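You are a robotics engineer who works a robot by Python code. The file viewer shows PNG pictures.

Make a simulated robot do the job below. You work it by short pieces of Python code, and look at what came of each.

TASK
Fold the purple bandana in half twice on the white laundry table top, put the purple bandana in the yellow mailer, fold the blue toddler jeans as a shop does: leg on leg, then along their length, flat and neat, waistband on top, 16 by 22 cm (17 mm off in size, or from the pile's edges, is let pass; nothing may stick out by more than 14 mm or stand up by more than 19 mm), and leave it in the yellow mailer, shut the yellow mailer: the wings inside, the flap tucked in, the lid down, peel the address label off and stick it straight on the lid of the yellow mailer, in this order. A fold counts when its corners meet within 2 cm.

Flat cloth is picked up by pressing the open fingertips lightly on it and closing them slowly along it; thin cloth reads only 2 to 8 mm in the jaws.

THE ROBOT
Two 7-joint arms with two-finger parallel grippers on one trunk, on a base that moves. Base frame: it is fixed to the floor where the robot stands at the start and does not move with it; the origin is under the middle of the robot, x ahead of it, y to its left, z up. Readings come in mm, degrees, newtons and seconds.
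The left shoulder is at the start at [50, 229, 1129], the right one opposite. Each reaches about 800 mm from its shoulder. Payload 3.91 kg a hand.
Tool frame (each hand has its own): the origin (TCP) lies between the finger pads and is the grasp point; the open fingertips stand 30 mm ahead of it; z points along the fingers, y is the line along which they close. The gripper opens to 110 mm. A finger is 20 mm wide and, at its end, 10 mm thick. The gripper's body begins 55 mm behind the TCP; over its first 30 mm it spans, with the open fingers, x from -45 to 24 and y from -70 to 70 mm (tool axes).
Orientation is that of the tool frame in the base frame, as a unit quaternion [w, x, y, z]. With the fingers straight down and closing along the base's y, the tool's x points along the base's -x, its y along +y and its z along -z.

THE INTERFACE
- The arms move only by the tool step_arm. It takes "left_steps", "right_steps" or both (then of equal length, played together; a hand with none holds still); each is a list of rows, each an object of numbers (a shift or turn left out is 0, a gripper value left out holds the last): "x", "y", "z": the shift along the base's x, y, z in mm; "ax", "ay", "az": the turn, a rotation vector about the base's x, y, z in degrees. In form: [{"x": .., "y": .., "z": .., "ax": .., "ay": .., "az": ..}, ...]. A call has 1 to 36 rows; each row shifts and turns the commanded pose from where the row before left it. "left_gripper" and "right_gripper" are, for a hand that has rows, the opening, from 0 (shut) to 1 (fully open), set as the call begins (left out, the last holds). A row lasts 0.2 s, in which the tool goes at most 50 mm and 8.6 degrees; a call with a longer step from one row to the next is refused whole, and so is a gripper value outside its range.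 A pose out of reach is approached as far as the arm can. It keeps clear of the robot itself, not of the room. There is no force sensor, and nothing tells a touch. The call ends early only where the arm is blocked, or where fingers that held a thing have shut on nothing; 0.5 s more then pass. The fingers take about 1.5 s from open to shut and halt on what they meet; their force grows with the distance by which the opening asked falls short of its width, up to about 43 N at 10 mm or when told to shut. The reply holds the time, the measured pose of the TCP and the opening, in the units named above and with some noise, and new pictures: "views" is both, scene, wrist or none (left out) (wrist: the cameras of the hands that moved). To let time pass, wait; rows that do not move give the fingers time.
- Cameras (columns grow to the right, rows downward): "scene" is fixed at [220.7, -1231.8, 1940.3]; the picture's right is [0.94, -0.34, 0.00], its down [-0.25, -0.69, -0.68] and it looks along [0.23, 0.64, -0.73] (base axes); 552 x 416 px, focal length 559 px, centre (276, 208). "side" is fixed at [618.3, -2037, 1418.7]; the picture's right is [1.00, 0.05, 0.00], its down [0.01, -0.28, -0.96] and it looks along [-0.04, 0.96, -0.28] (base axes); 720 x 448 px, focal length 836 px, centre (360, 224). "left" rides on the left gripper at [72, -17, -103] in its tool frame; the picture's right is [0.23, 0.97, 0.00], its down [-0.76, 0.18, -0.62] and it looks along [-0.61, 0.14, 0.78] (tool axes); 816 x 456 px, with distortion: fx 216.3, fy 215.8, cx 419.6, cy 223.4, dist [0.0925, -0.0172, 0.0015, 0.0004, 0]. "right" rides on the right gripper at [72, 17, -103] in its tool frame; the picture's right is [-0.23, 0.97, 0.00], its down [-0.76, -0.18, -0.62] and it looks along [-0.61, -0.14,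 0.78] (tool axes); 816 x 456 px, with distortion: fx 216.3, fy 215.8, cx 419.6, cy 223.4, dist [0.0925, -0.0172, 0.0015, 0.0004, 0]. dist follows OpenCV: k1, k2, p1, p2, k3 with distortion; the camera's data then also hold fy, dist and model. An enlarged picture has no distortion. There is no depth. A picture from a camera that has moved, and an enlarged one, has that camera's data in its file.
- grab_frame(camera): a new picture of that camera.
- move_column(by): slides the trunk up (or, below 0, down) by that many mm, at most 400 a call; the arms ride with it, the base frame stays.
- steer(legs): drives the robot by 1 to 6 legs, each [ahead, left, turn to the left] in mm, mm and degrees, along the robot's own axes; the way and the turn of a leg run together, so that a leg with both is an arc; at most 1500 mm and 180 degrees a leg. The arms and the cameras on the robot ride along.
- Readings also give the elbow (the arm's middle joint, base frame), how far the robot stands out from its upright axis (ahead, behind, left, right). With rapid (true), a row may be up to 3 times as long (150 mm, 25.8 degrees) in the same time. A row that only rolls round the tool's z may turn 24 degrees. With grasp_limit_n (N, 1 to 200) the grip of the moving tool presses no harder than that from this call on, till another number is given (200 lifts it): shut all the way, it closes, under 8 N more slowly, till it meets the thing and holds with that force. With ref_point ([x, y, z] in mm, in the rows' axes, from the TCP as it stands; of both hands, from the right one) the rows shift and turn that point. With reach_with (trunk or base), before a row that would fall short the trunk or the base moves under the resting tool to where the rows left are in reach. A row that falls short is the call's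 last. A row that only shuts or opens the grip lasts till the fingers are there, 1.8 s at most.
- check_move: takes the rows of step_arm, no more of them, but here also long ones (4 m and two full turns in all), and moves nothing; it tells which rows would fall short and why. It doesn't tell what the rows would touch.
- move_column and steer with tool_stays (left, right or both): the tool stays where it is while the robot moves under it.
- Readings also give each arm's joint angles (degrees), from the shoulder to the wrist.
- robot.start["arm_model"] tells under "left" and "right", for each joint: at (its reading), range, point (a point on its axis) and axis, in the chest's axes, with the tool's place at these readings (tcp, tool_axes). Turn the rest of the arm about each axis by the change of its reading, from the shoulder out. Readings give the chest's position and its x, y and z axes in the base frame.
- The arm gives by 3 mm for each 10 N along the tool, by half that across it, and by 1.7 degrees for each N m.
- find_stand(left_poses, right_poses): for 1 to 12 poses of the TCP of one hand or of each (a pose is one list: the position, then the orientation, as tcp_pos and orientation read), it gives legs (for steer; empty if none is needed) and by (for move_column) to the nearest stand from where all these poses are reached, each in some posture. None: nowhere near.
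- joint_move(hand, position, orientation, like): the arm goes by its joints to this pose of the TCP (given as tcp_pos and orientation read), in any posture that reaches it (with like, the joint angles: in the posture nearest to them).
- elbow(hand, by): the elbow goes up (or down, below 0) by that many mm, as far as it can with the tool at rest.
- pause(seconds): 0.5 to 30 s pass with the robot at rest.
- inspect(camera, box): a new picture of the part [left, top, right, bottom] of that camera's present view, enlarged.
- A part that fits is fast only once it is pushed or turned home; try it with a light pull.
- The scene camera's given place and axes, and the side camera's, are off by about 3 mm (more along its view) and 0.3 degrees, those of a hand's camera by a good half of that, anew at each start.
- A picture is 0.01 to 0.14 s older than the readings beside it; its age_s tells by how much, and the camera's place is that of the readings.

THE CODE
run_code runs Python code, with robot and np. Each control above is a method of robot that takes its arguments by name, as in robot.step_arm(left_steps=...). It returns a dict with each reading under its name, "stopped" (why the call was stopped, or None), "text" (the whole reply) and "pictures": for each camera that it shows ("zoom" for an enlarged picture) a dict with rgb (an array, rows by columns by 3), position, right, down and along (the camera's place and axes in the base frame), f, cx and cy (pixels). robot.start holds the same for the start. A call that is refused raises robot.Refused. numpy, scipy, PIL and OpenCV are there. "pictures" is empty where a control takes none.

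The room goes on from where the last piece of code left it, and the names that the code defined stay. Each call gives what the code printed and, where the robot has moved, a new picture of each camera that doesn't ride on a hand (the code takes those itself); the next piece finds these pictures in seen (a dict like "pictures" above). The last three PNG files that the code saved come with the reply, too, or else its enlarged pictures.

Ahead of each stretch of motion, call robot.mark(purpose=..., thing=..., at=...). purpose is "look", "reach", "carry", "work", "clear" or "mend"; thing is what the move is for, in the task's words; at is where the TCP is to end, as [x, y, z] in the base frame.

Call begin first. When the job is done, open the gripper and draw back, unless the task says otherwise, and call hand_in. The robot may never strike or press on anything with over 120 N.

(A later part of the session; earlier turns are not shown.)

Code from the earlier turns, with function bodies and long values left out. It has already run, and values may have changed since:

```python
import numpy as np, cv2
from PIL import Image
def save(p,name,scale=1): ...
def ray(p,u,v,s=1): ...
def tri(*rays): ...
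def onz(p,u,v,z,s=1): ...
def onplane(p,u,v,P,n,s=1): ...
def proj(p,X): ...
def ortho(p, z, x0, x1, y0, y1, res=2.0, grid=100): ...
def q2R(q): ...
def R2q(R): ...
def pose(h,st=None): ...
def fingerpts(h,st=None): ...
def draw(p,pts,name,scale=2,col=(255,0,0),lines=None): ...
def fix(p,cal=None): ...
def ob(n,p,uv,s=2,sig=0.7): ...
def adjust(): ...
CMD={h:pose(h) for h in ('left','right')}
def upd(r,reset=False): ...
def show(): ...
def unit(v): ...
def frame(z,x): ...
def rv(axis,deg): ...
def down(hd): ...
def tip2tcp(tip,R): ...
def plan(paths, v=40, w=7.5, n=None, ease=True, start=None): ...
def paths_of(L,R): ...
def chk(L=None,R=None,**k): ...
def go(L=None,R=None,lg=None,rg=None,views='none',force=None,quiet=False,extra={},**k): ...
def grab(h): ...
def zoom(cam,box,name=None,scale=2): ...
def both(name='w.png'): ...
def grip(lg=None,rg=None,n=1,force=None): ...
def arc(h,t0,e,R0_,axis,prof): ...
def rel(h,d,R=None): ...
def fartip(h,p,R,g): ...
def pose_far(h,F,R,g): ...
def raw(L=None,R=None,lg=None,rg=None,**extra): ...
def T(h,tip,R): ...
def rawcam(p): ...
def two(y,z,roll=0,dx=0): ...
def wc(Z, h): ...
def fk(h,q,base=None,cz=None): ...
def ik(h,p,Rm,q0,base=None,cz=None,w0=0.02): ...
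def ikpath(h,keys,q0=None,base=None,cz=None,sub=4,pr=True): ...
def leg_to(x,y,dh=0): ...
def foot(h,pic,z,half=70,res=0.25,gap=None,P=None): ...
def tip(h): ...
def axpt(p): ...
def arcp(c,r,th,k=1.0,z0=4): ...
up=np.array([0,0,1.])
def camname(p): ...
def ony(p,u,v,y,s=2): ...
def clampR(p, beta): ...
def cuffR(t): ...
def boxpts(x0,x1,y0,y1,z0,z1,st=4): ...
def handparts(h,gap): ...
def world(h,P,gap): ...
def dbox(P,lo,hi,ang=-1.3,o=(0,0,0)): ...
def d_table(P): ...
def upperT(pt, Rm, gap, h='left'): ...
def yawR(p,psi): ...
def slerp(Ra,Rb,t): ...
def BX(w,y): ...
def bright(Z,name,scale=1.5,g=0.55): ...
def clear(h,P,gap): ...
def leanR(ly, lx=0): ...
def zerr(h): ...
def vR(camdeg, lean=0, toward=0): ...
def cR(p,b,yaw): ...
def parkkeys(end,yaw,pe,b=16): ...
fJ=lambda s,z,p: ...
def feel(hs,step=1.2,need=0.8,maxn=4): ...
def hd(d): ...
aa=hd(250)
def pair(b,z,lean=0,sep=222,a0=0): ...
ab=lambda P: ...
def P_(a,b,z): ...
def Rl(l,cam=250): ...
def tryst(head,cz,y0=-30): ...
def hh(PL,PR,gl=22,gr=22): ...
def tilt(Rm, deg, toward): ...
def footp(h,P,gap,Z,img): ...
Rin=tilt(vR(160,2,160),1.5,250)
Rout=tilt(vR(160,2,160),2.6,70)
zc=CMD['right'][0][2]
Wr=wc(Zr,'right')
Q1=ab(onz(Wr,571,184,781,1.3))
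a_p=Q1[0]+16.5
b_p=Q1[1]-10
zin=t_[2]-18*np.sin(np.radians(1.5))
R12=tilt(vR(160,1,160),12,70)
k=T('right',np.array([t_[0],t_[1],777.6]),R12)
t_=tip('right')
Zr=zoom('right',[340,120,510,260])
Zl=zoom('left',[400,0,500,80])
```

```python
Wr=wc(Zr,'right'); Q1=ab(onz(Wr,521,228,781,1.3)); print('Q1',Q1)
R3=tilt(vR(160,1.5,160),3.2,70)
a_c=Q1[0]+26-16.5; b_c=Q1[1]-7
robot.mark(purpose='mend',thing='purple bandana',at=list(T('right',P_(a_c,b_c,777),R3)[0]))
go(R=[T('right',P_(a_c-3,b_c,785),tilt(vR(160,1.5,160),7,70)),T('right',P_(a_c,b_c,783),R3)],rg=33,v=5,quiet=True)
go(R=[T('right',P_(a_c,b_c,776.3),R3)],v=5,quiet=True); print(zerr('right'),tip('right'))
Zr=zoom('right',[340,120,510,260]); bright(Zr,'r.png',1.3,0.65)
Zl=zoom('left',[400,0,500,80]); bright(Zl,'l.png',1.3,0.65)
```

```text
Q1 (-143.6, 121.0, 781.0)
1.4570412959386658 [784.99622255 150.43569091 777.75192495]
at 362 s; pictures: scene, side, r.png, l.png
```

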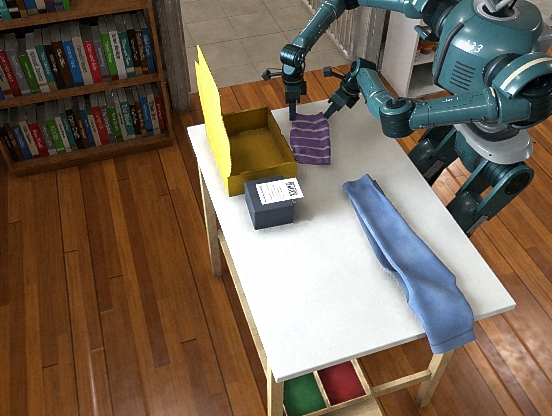

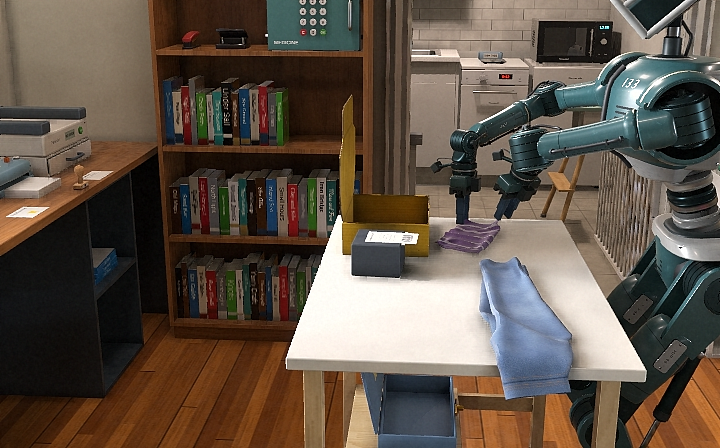

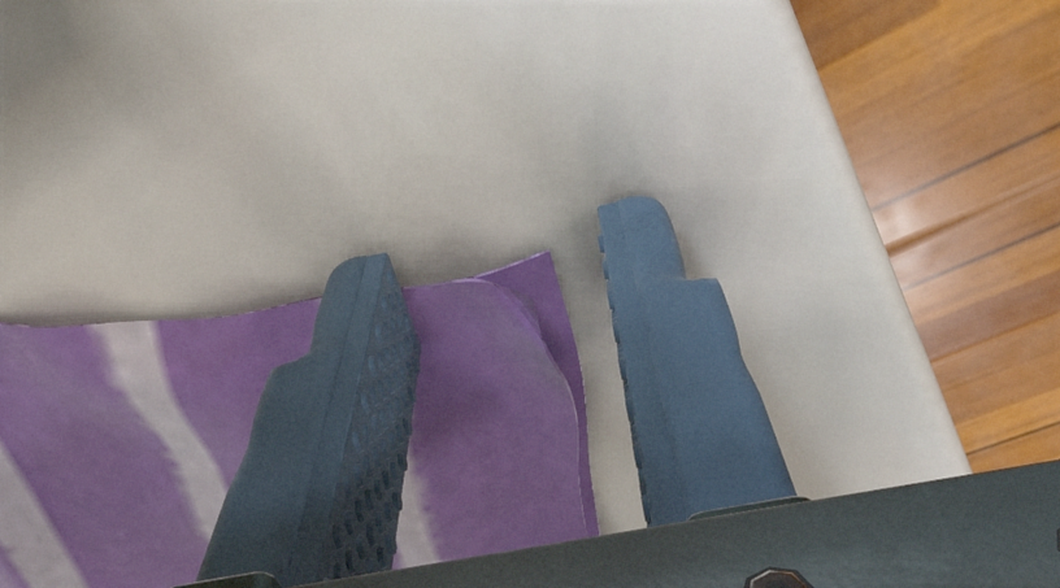

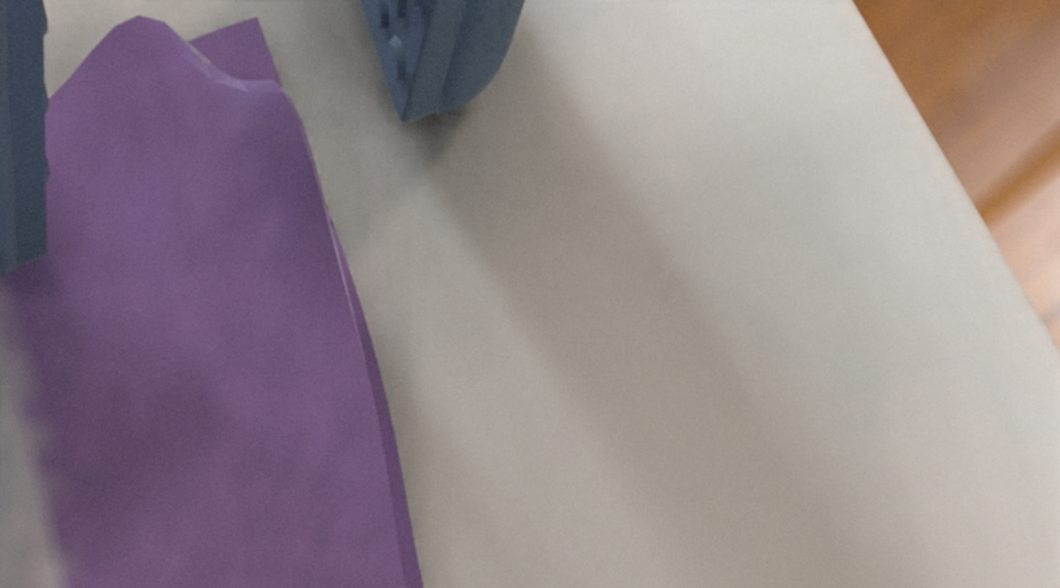

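```python
Zr2=zoom('right',[400,165,460,225]); bright(Zr2,'r.png',1.3,0.55)
Zl2=zoom('left',[400,0,450,36]); bright(Zl2,'l.png',1.3,0.55)
Zc2=zoom('scene',[283,100,313,125]); bright(Zc2,'c.png',1.4,0.7)
```

```text
at 362 s; pictures: r.png, l.png, c.png
```

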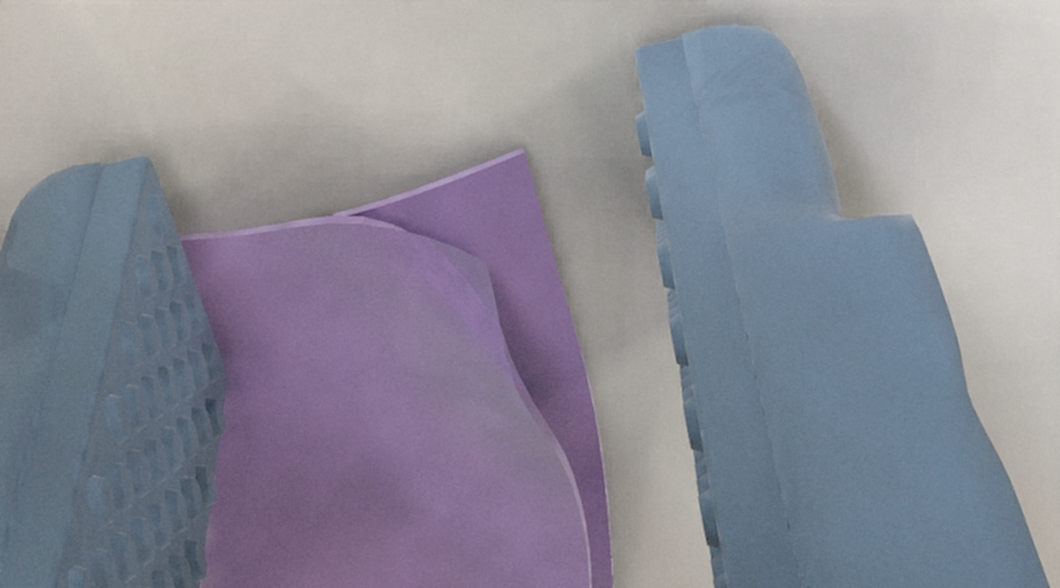

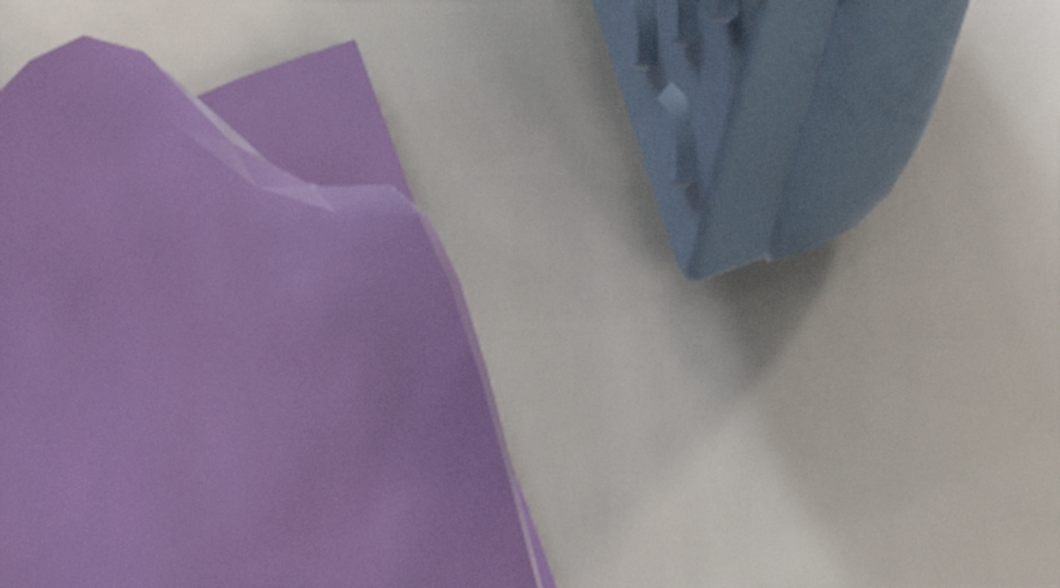

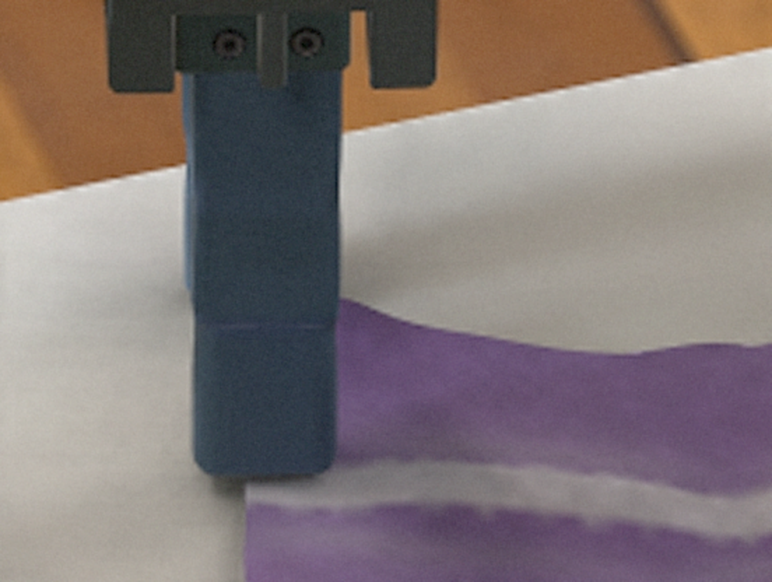

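```python
robot.mark(purpose='work',thing='purple bandana',at=list(CMD['right'][0]+aa*18+up*18))
raw(R=[rel('right',aa*12),rel('right',aa*15.8),rel('right',aa*15.8),rel('right',aa*15.8)],rg=0)
go(R=[rel('right',up*18+aa*2)],v=8,quiet=True)
Zr=zoom('right',[340,120,510,260]); bright(Zr,'r.png',1.3,0.65)
Zl=zoom('left',[330,0,560,240]); bright(Zl,'l.png',1.3,0.65); print(ab(tip('right')))
```

```text
left [896.7  66.9 843.9] err [ 0.8  0.3 -0.4] [0.1 0.1 0.1] gap 24.5 elb [893.2, -288.9, 1068.8] q [72.8, -19.2, -102.9, 79.9, -127.7, 65.8, 58.3]
right [780.8 137.9 815.1] err [ 0.1 -0.8  1.3] [-0.1 -0.2  0.2] gap 2.0 elb [1024.2, 299.0, 1095.0] q [69.1, 58.8, -90.0, 94.6, -99.1, 71.6, 54.1]
t 362.4 base [1217.4, -193.2, 177.7] chest [1220.0, -193.2, 1158.5] out [540.0, 300.0, 300.0, 540.0] stopped None
(-116.4, 113.7, 794.4)
at 364 s; pictures: scene, side, r.png, l.png
```

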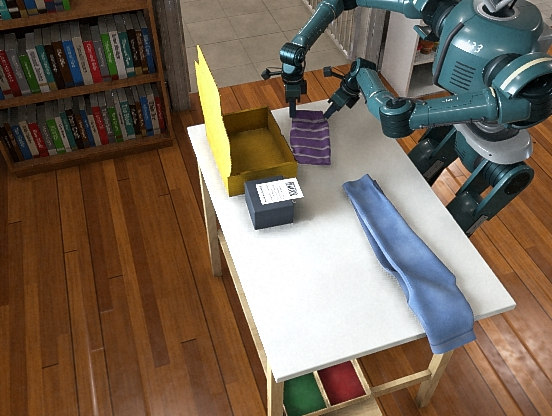

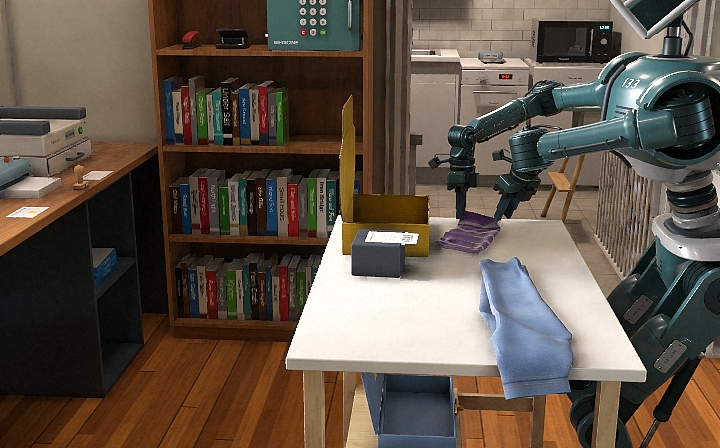

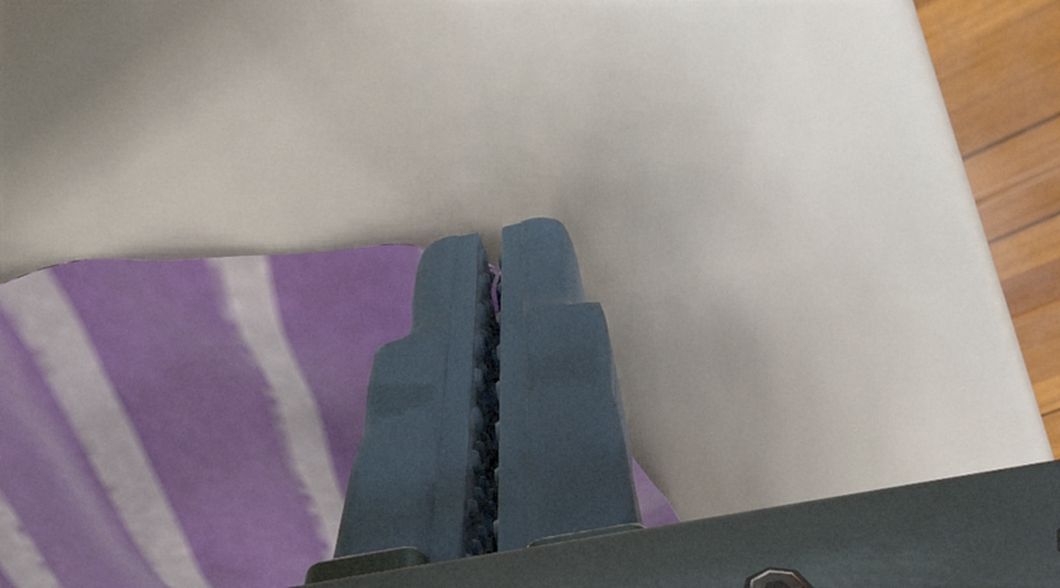

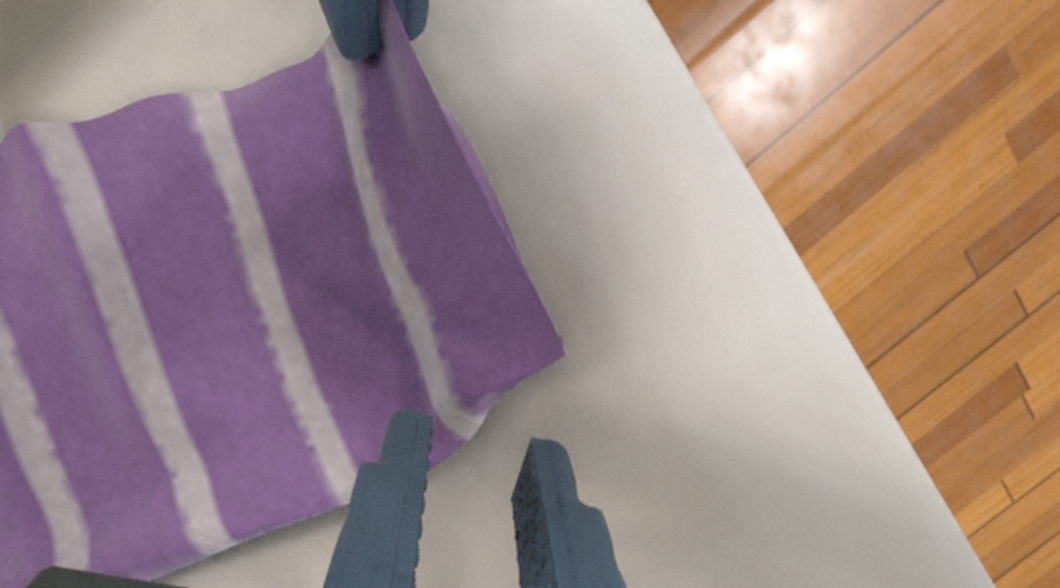

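```python
Wl=wc(Zl,'left'); Zc2=zoom('scene',[280,95,350,175]); bright(Zc2,'c.png',1.6,0.8)
Zs2=zoom('side',[432,200,512,262]); bright(Zs2,'s.png',1.5,0.7)
for z_ in (780,790,800): print(onz(Wl,564,353,z_,1.3))
E=onz(Wl,564,353,788,1.3)
for cam,ll in [(135,26),(127,26),(120,28)]:
    Rq=vR(cam,ll,cam+180); n=hd(cam-90); pc=np.r_[(E-20*n+9*hd(cam)+13*n)[:2],0]
    print(cam,pc,hh(T('left',pc+up*785,Rq),pose('right'),26,2)); r=chk(L=[T('left',pc+up*805,Rq),T('left',pc+up*784,Rq)])
```

```text
[882.2 121.3 780. ]
[881.4 118.7 790. ]
[880.5 116.2 800. ]
135 [870.1862915  120.71421356   0.        ] (5, 'cam', 'wrist')
4 rows: left hand would fall short: row 2, 3, 4 (row 2: joint 2 at its end (1 is at the shoulder); short by 17.0 mm and 2.0 degrees; no clear posture reaches the last pose from here; it does with the base -71.0 mm ahead and -71.0 to the left; it does with the tool turned by [14.0, 1.0, -5.0] degrees about the base axes; with reach_with the robot looks for a place from which the rows are in reach)
127 [870.49321622 122.27501443   0.        ] (3, 'cam', 'wrist')
4 rows: left hand would fall short: row 2, 3, 4 (row 2: the arm would meet the robot's body; short by 14.0 mm and 0.0 degrees; no clear posture reaches the last pose from here; it does with the base -71.0 mm ahead and -71.0 to the left; it does with the tool turned by [12.0, 9.0, 0.0] degrees about the base axes; with reach_with the robot looks for a place from which the rows are in reach)
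120 [870.93782217 123.59422863   0.        ] (7, 'cam', 'wrist')
4 rows: left hand would fall short: row 2, 3, 4 (row 2: joint 2 at its end (1 is at the shoulder); short by 6.0 mm and 1.0 degrees; no clear posture reaches the last pose from here; it does with the base -71.0 mm ahead and -71.0 to the left; it does with the tool turned by [13.0, 8.0, 0.0] degrees about the base axes; with reach_with the robot looks for a place from which the rows are in reach)
at 364 s; pictures: scene, side, c.png, s.png
```

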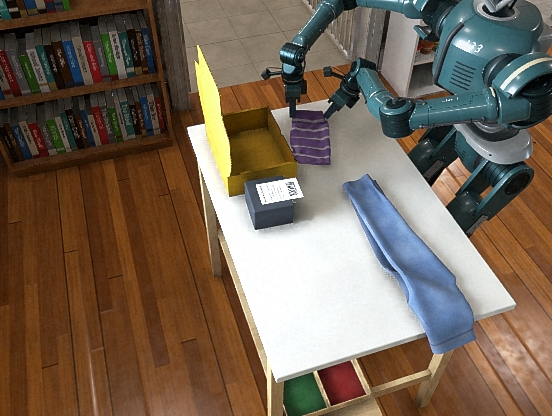

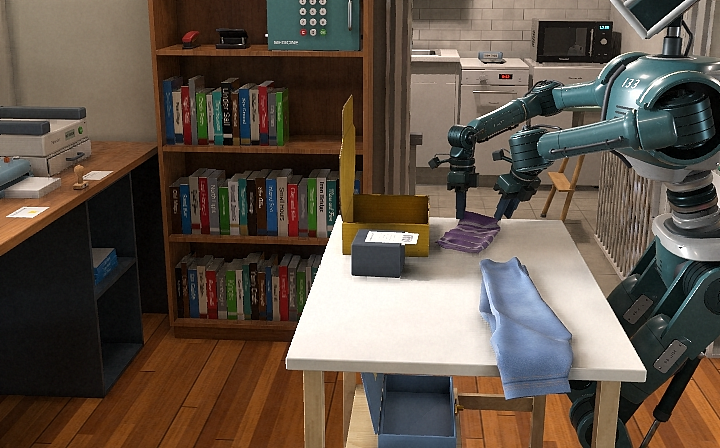

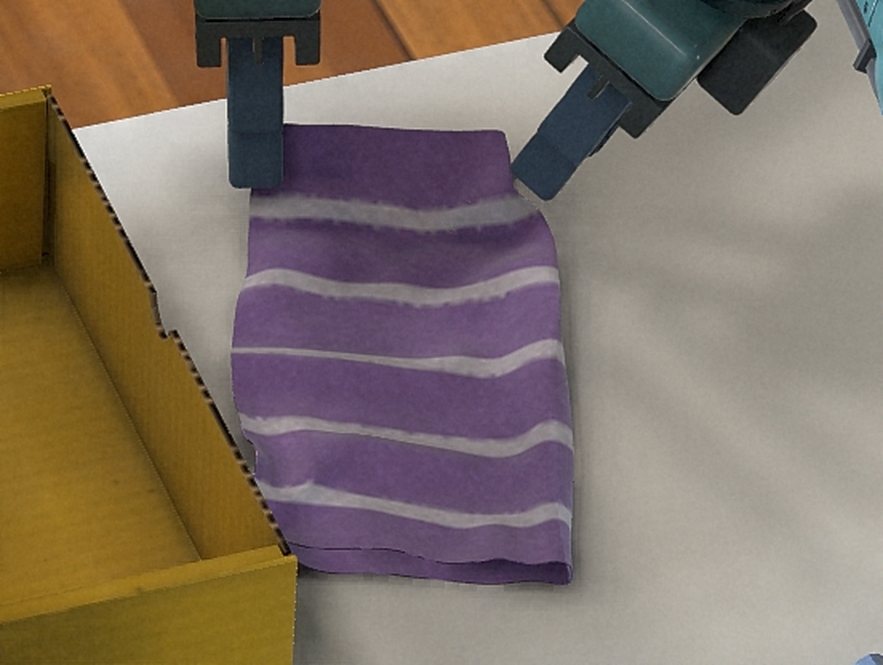

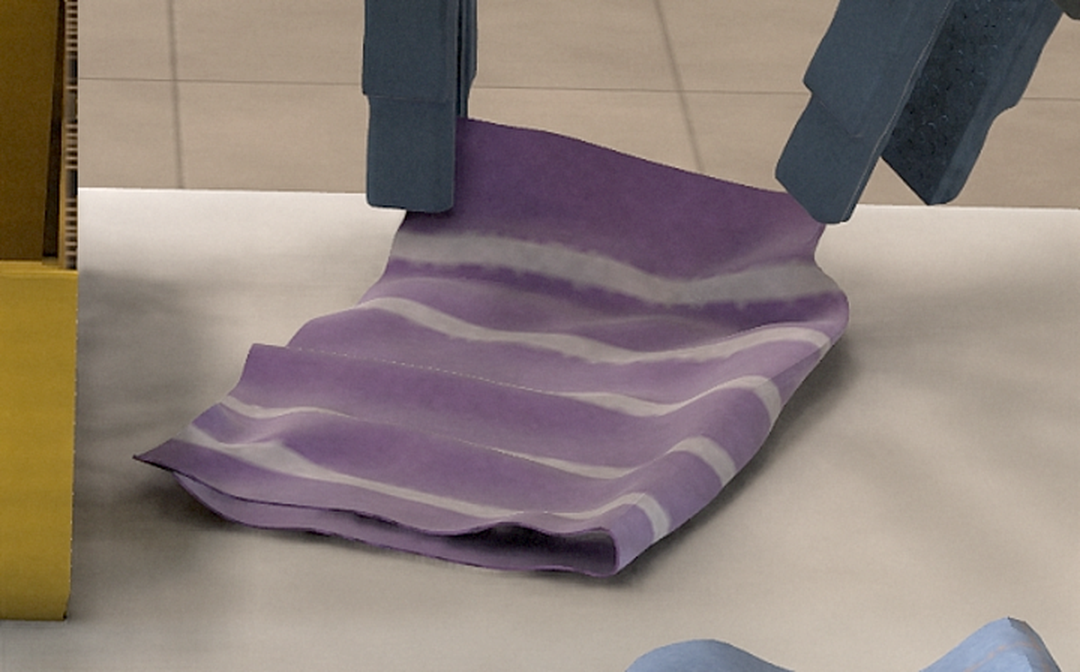

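```python
RRa=vR(160,9,160)
KL=[T('left',np.array([890,62,865.]),vR(135,26,315)),T('left',np.array([880,55,905.]),vR(150,26,330))]
KR=[T('right',P_(-103,113,825),vR(160,6,160)),T('right',P_(-78,112,850),RRa)]
print(hh(KL[-1],KR[-1],30,2))
robot.mark(purpose='work',thing='purple bandana',at=list(KR[-1][0]))
r=chk(L=KL,R=KR,v=16)
if 'every row' in r['text']:
    go(L=KL,R=KR,v=16,lg=34)
    Zl=zoom('left',[300,60,560,290]); bright(Zl,'l.png',1.3,0.65)
    Zc2=zoom('scene',[270,85,350,175]); bright(Zc2,'c.png',1.6,0.8)
    Zs2=zoom('side',[432,185,522,262]); bright(Zs2,'s.png',1.5,0.7)
```

```text
(69, 'cam', 'wrist')
8 rows: every row is in reach
left [895.3  50.2 930.8] err [ 0.4  0.3 -0.5] [-0.  -0.   0.1] gap 33.7 elb [888.1, -281.0, 1106.0] q [79.4, -20.6, -93.2, 86.0, -125.5, 85.2, 80.4]
right [765.1  99.3 886.9] err [ 0.6 -0.6 -0.3] [0.1 0.  0.1] gap 2.0 elb [985.1, 276.2, 1113.0] q [76.9, 51.4, -86.7, 91.1, -90.8, 88.2, 57.0]
t 365.6 base [1217.4, -193.2, 177.6] chest [1219.6, -193.2, 1158.5] out [570.0, 300.0, 300.0, 520.0] stopped None
at 366 s; pictures: scene, side, l.png, c.png, s.png
```

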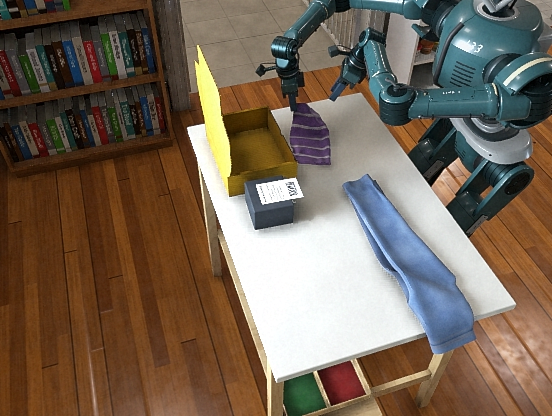

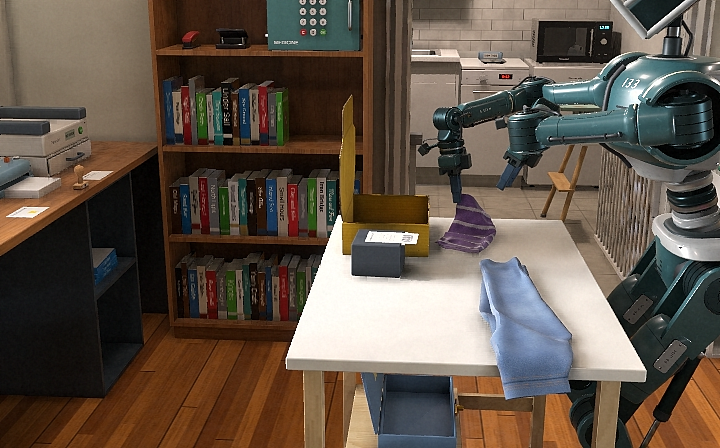

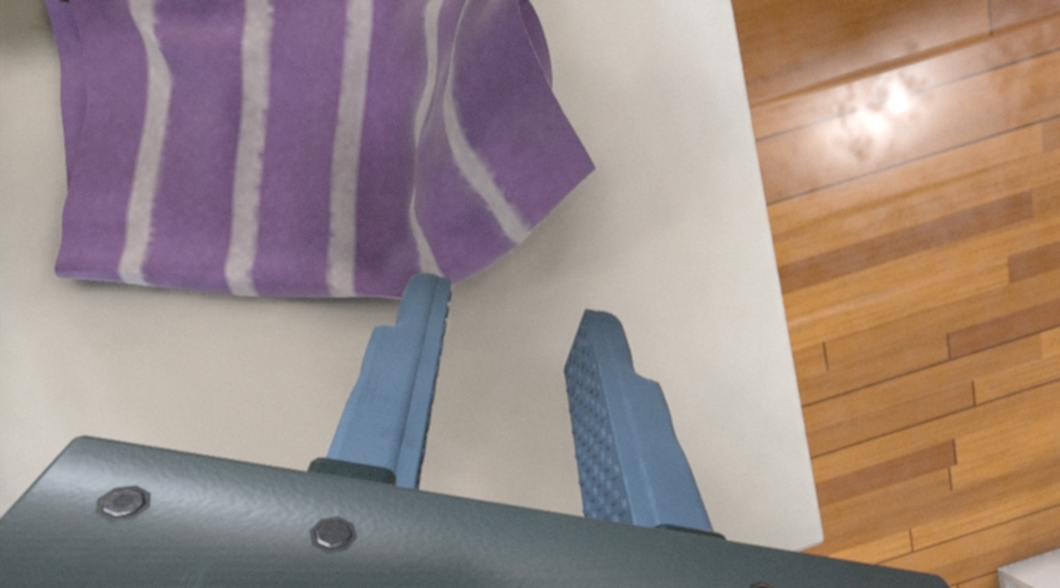

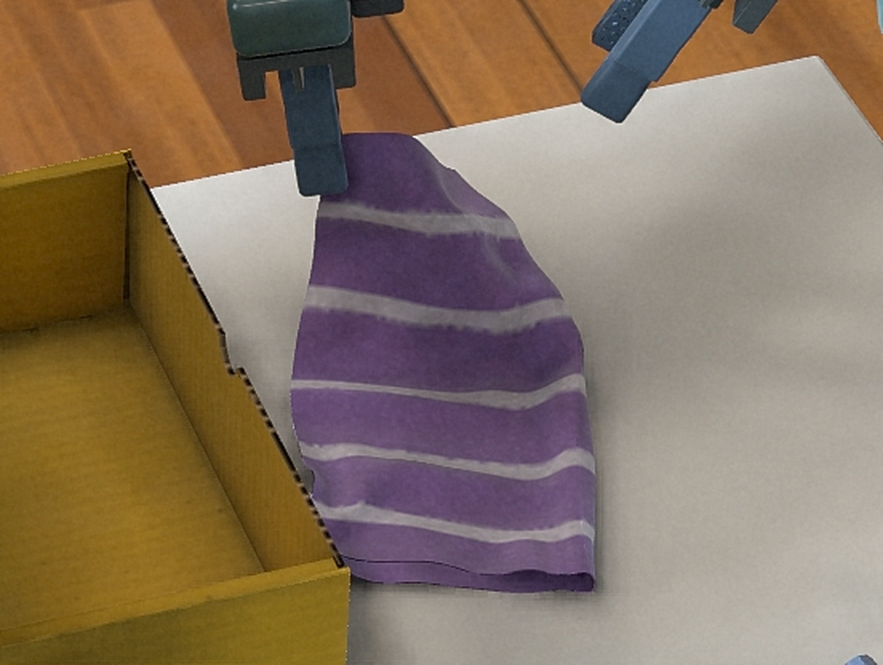

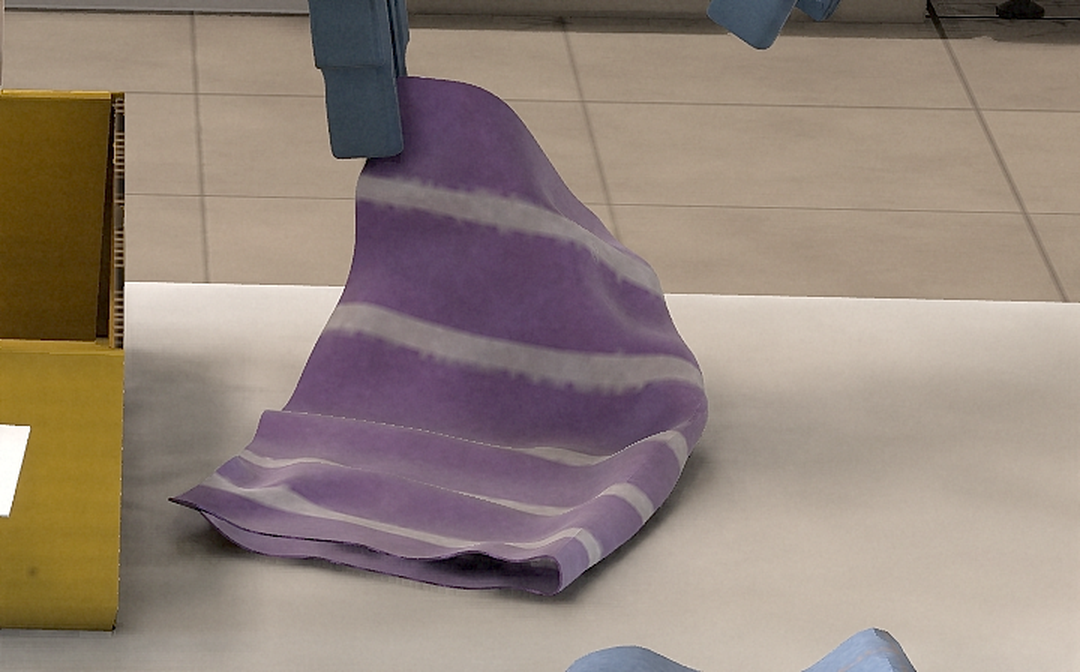

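```python
Wl=wc(Zl,'left')
Zr=zoom('right',[330,180,620,330]); bright(Zr,'r.png',1.3,0.65)
print('E+',tri(ray(Wl,595,168,1.3),ray(Zc2,454,169,1.6)))
print('stripe1 at crease',tri(ray(Wl,522,238,1.3),ray(Zc2,517,230,1.6),ray(Zs2,660,280,1.5)))
print('stripe2 at crease',tri(ray(Wl,432,272,1.3),ray(Zc2,565,308,1.6),ray(Zs2,702,376,1.5)))
print('short edge',tri(ray(Wl,550,85,1.3),ray(Zc2,425,143,1.6)))
print('E-',tri(ray(Wl,57,272,1.3),ray(Zc2,593,582,1.6),ray(Zs2,560,575,1.5)))
print(tip('right'))
```

```text
E+ (array([839.5, 112.6, 825. ]), [1.9, 1.9])
stripe1 at crease (array([854.7,  77.5, 815.4]), [2.4, 1.5, 1.5])
stripe2 at crease (array([860.3,  37. , 799.3]), [2.1, 0.6, 2.3])
short edge (array([815.4,  94.7, 858.2]), [0.5, 0.5])
E- (array([ 807.9, -116.7,  787.7]), [0.7, 1.1, 0.8])
[768.00265358  96.03940936 849.6658778 ]
at 366 s; pictures: r.png
```

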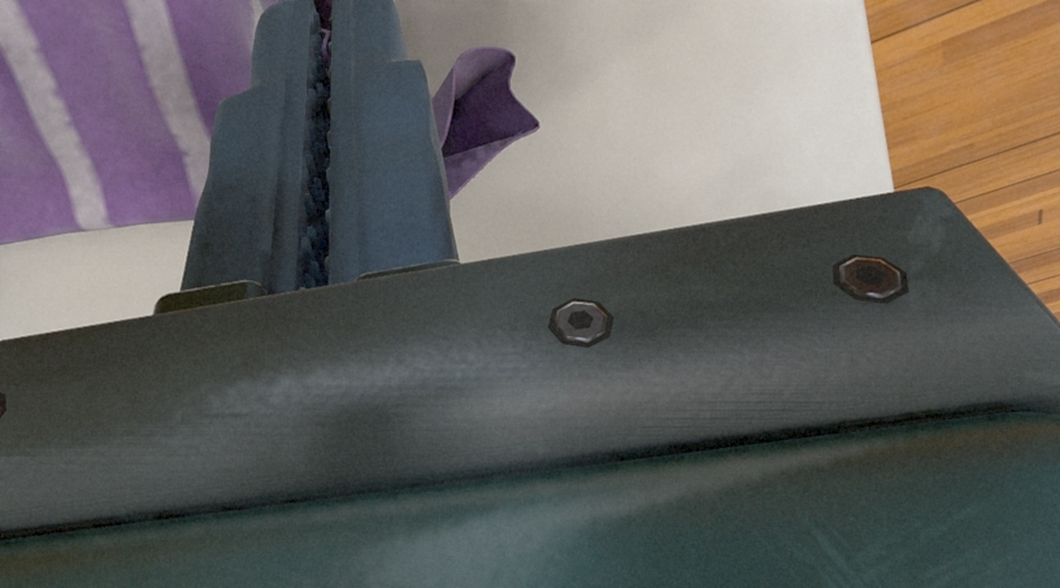

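```python
RLd=vR(150,24,330); dv=np.array([14,-40,0.])
pp=np.array([782,-44,0.])
robot.mark(purpose='mend',thing='purple bandana',at=list(T('left',pp+dv+up*784,RLd)[0]))
go(L=[T('left',np.array([830,-5,850.]),RLd),T('left',pp+up*800,RLd),T('left',pp+up*784,RLd)],v=24,quiet=True); print(zerr('left'))
if zerr('left')<0.7: go(L=[rel('left',(0,0,-1.5))],quiet=True); print(zerr('left'))
pr_=P_(-116,113,0)+dv
go(L=[rel('left',dv*0.5),rel('left',dv)],R=[T('right',np.array([782,95,827.]),vR(160,9,160)),T('right',pr_+up*797,vR(160,9,160))],v=9,quiet=True)
RLq=vR(140,25,320)
go(L=[rel('left',up*30),T('left',np.array([860,20,850.]),RLq),T('left',np.array([884,62,838.]),RLq)],v=26,lg=30)
Zl=zoom('left',[300,60,560,290]); bright(Zl,'l.png',1.3,0.65)
Zc2=zoom('scene',[280,95,360,185]); bright(Zc2,'c.png',1.6,0.8)
Zs2=zoom('side',[432,195,522,268]); bright(Zs2,'s.png',1.5,0.7)
```

```text
-0.30636372927813227
1.093636270721845
left [898.2  55.9 863.9] err [ 1.   0.5 -0.6] [-0.3 -0.1  0.3] gap 30.6 elb [894.0, -286.0, 1072.9] q [72.9, -19.7, -99.9, 82.0, -128.8, 75.1, 70.9]
right [791.1  95.7 833.9] err [ 0.5 -0.3 -0.3] [0.1 0.  0. ] gap 2.0 elb [996.1, 280.2, 1096.9] q [72.0, 52.8, -90.5, 94.5, -94.4, 80.8, 59.3]
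t 372.9 base [1217.4, -193.2, 177.6] chest [1219.9, -193.0, 1160.1] out [550.0, 300.0, 300.0, 520.0] stopped None
at 373 s; pictures: scene, side, l.png, c.png, s.png
```

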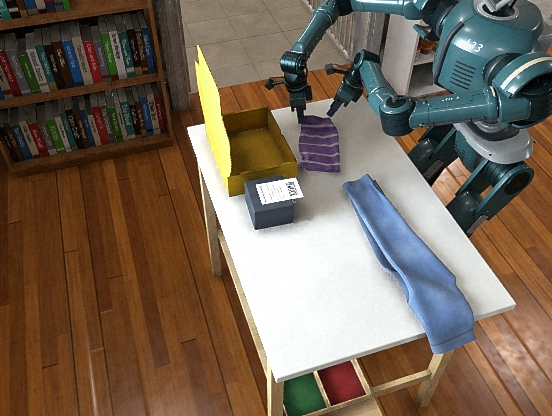

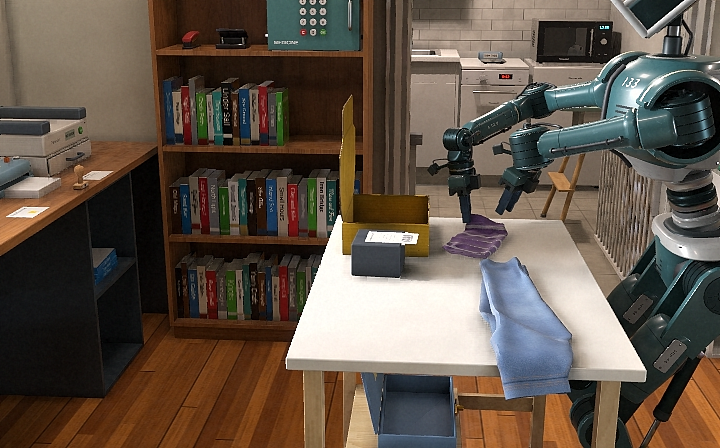

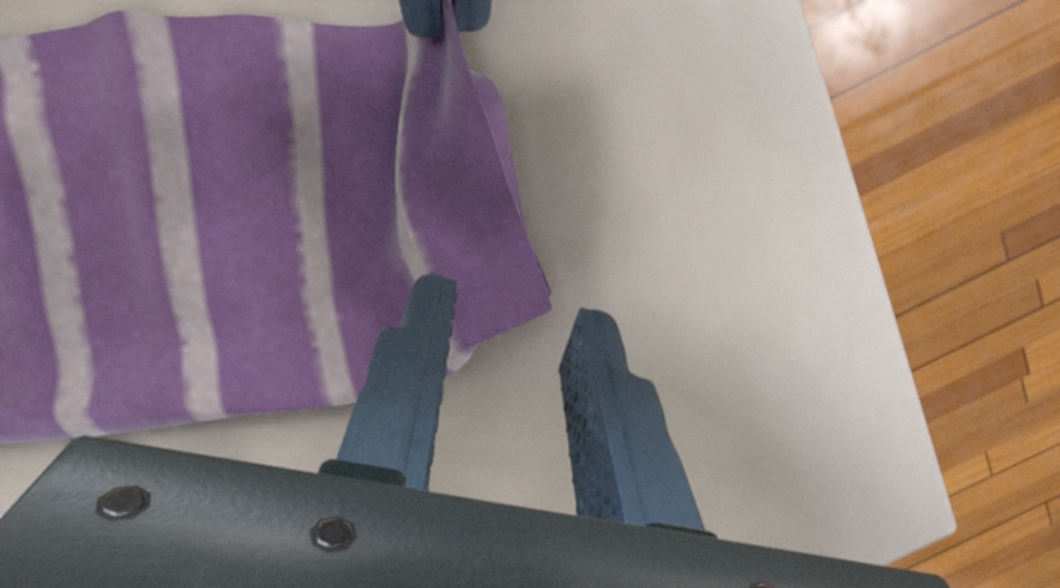

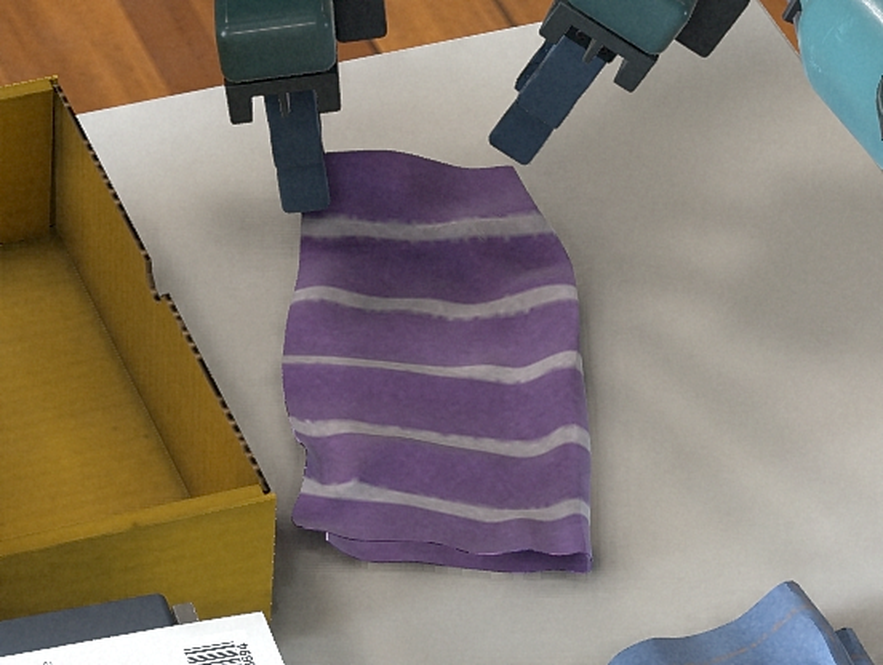

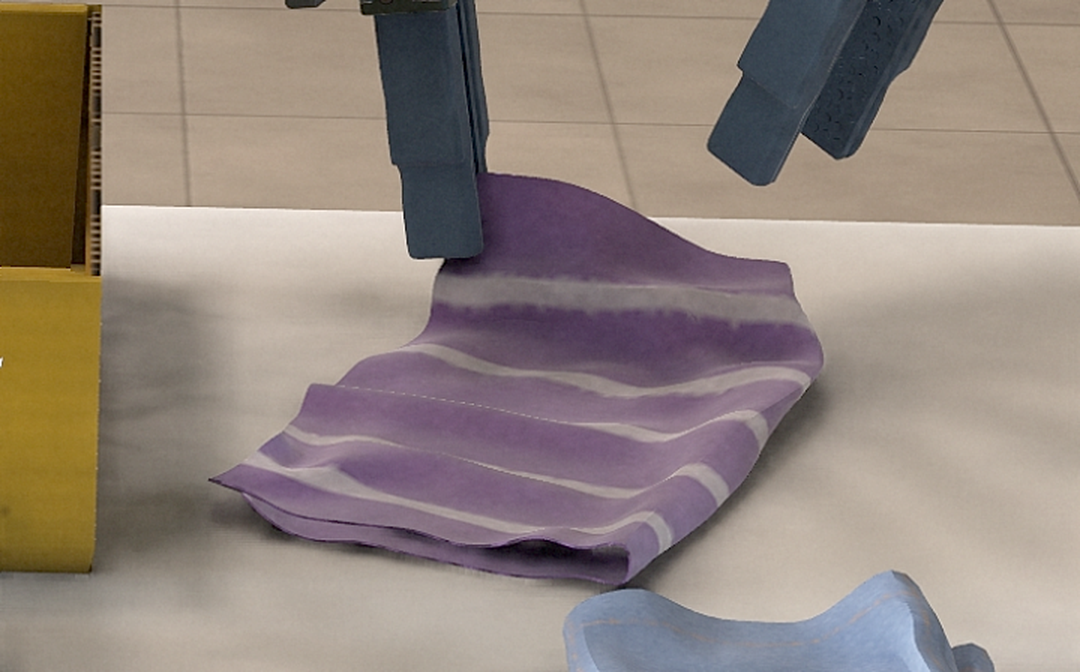

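```python
Wl=wc(Zl,'left')
E,res=tri(ray(Wl,550,305,1.3),ray(Zc2,513,167,1.6),ray(Zs2,788,263,1.5)); print(E,res,ab(E))
print(tri(ray(Wl,462,360,1.3),ray(Zc2,550,225,1.6),ray(Zs2,808,318,1.5)))
E2=onz(Wl,550,305,E[2],1.3); print(E2)
cam=145; RLq=vR(cam,24,cam+180); n=hd(cam-90)
pc=np.r_[(E2-22*n+15*n+7*hd(cam))[:2],0]; print(pc,ab(pc+up*780))
KL=[T('left',pc+up*812,RLq),T('left',pc+up*787,RLq)]
print(hh(KL[-1],pose('right'),30,2))
robot.mark(purpose='reach',thing='purple bandana',at=list(KL[-1][0]))
r=chk(L=KL,v=14)
if 'every row' in r['text']:
    go(L=KL,v=14)
    Zl=zoom('left',[340,120,520,270]); bright(Zl,'l.png',1.3,0.65)
    Zs2=zoom('side',[462,200,522,250]); bright(Zs2,'s.png',1.3,0.7)
```

```text
[889.1  78.7 798.7] [0.8, 0.6, 0.4] (-102.8, -8.5, 798.7)
(array([891.5,  43. , 793. ]), [1.4, 0.8, 1.1])
[889.8  78.7 798.7]
[880.05090064  76.98097074   0.        ] (-98.1, -0.5, 780.0)
(16, 'cam', 'back')
6 rows: left hand would fall short: row 5, 6 (row 5: the arm would meet the robot's body; short by 4.0 mm and 0.0 degrees; the last pose is in reach with the trunk moved by -50.0 mm; with reach_with the robot looks for a place from which the rows are in reach)
at 373 s; pictures: scene, side
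```

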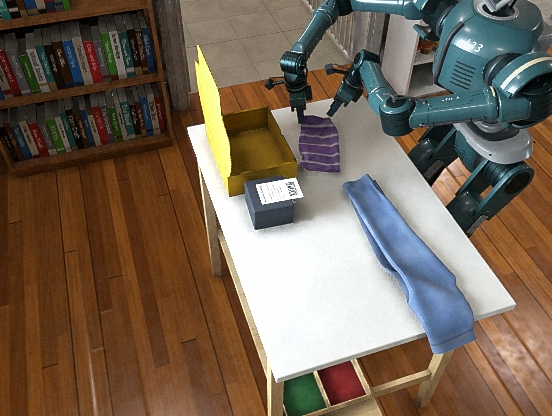

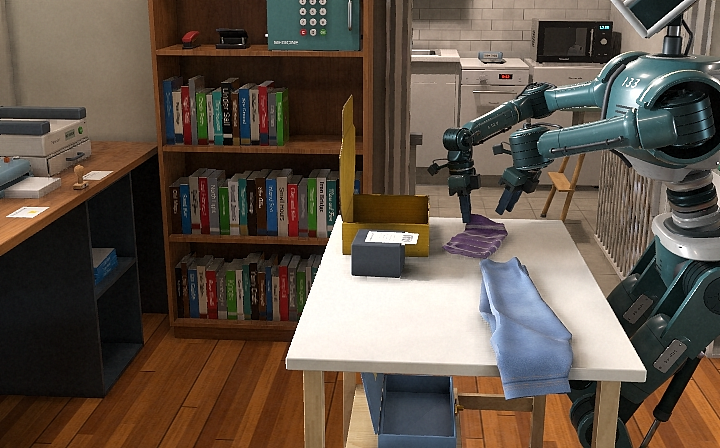

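```python
cam=136; RLq=vR(cam,25,cam+180); n=hd(cam-90); pc=np.array([886,76,0.])
KL=[T('left',pc+up*812,RLq),T('left',pc+up*787,RLq)]
print(hh(KL[-1],pose('right'),30,2))
robot.mark(purpose='reach',thing='purple bandana',at=list(KL[-1][0]))
r=chk(L=KL,v=14)
if 'every row' in r['text']:
    go(L=KL,v=14)
    Zl=zoom('left',[340,120,520,270]); bright(Zl,'l.png',1.3,0.65)
    Zs2=zoom('side',[462,200,522,250]); bright(Zs2,'s.png',1.3,0.7)
```

```text
(20, 'cam', 'back')
6 rows: every row is in reach
left [898.6  69.2 813.2] err [-0.   0.5 -0.3] [-0.   0.1 -0.1] gap 30.6 elb [908.1, -275.8, 1050.1] q [67.9, -21.8, -105.0, 74.6, -131.5, 67.2, 65.9]
right [791.2  95.7 833.8] err [ 0.6 -0.3 -0.4] [0.1 0.  0. ] gap 2.0 elb [996.1, 280.2, 1096.9] q [72.0, 52.8, -90.5, 94.5, -94.4, 80.8, 59.3]
t 374.3 base [1217.4, -193.2, 177.6] chest [1219.9, -193.1, 1160.1] out [550.0, 300.0, 300.0, 520.0] stopped None
at 375 s; pictures: scene, side, l.png, s.png
```

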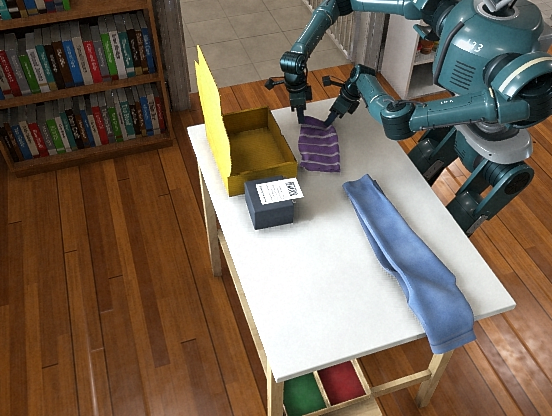

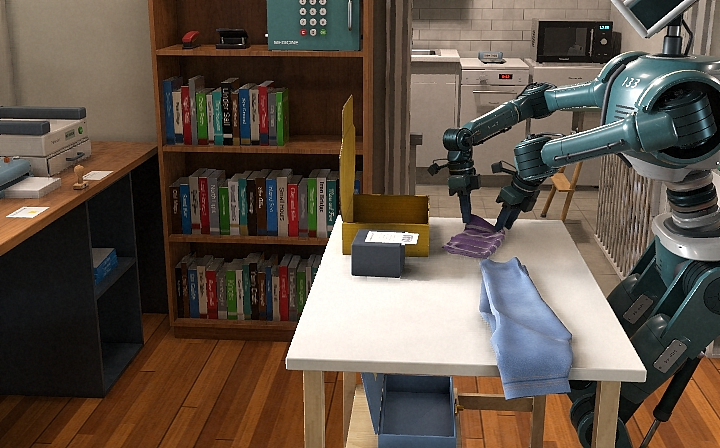

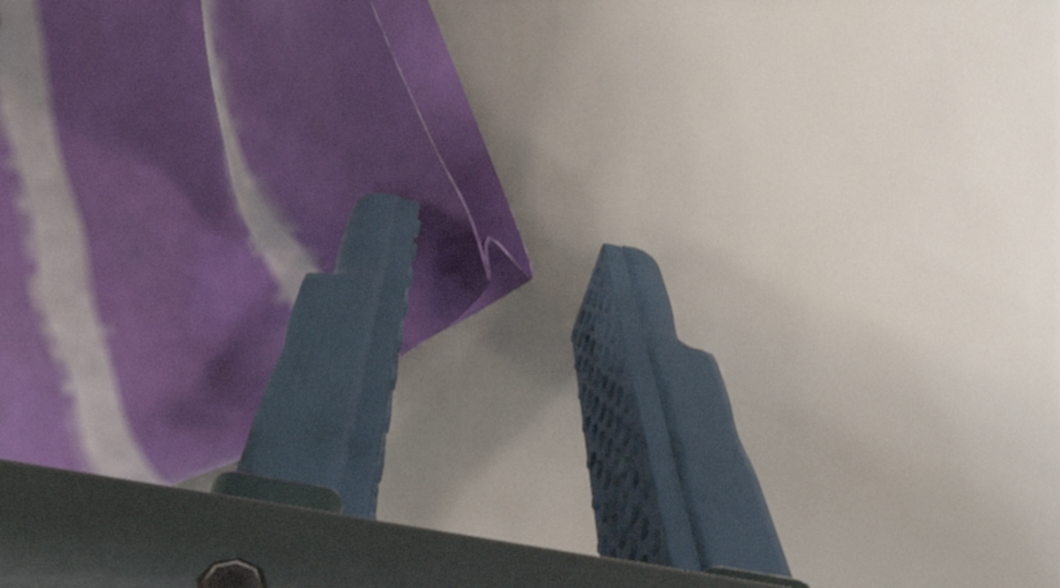

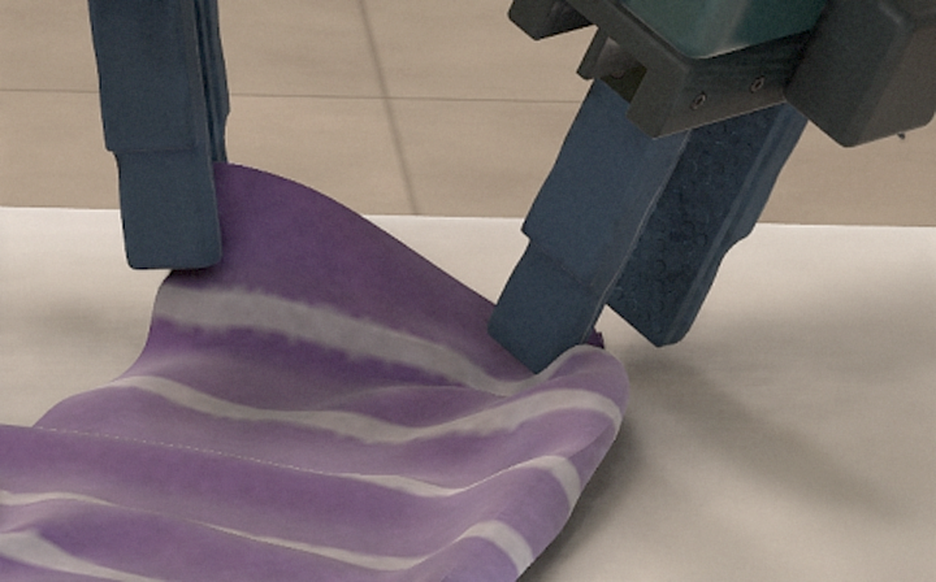

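```python
robot.mark(purpose='work',thing='purple bandana',at=list(T('right',P_(-20,84,870),vR(160,9,160))[0]))
go(L=[rel('left',(0,0,-3))],quiet=True); print(zerr('left'))
raw(L=[rel('left',-n*12+up*0.3),rel('left',-n*14.5+up*0.3),rel('left',-n*14.5+up*0.3),rel('left',-n*14.5+up*0.3)],lg=0)
tl=tip('left'); tr=tip('right'); print(ab(tl),ab(tr))
al,bl,_=ab(tl); ar,br,_=ab(tr)
KL=[T('left',P_(al+6,bl,812),vR(140,24,320)),T('left',P_(al+30,bl,848),vR(152,23,332))]
KR=[T('right',P_(ar+5,br,815),vR(160,9,160)),T('right',P_(al+30,br,845),vR(160,9,160))]
print(hh(KL[-1],KR[-1],2,2))
r=chk(L=KL,R=KR,v=14)
if 'every row' in r['text']:
    go(L=KL,R=KR,v=14)
    Zl=zoom('left',[140,20,520,290]); Zr=zoom('right',[130,40,520,290])
    im=np.vstack([Zl['rgb'],Zr['rgb']]); Image.fromarray((255*(im/255.)**0.7).astype(np.uint8)).resize((1142,1268)).save('w.png')
    Zc2=zoom('scene',[280,95,360,185]); bright(Zc2,'c.png',1.6,0.8)
```

```text
1.0107663889006062
left [889.   58.9 811.8] err [0.5 0.6 1. ] [0.1 0.4 0.2] gap 1.7 elb [902.1, -287.0, 1049.9] q [68.3, -19.7, -105.0, 76.0, -131.9, 66.7, 66.0]
right [791.3  95.5 833.8] err [ 0.7 -0.5 -0.4] [0.1 0.  0. ] gap 2.0 elb [996.1, 280.2, 1096.9] q [72.0, 52.8, -90.5, 94.5, -94.4, 80.8, 59.3]
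t 376.1 base [1217.4, -193.2, 177.6] chest [1220.0, -193.3, 1160.1] out [550.0, 300.0, 300.0, 520.0] stopped None
(-86.6, -0.6, 785.4) (-83.1, 85.4, 796.6)
(21, 'cam', 'wrist')
7 rows: every row is in reach
left [879.6  34.2 875.2] err [-0.2  0.2  0.3] [-0.1 -0.1 -0.2] gap 1.4 elb [889.0, -295.1, 1076.3] q [73.5, -17.8, -97.2, 82.7, -127.7, 81.1, 78.7]
right [782.7  70.5 882.2] err [ 0.5 -0.2 -0. ] [0.2 0.  0. ] gap 2.0 elb [982.1, 272.9, 1111.1] q [76.5, 50.5, -88.0, 96.5, -91.6, 86.8, 63.4]
t 377.9 base [1217.4, -193.2, 177.6] chest [1219.8, -193.1, 1160.1] out [560.0, 300.0, 300.0, 520.0] stopped None
at 378 s; pictures: scene, side, w.png, c.png
```

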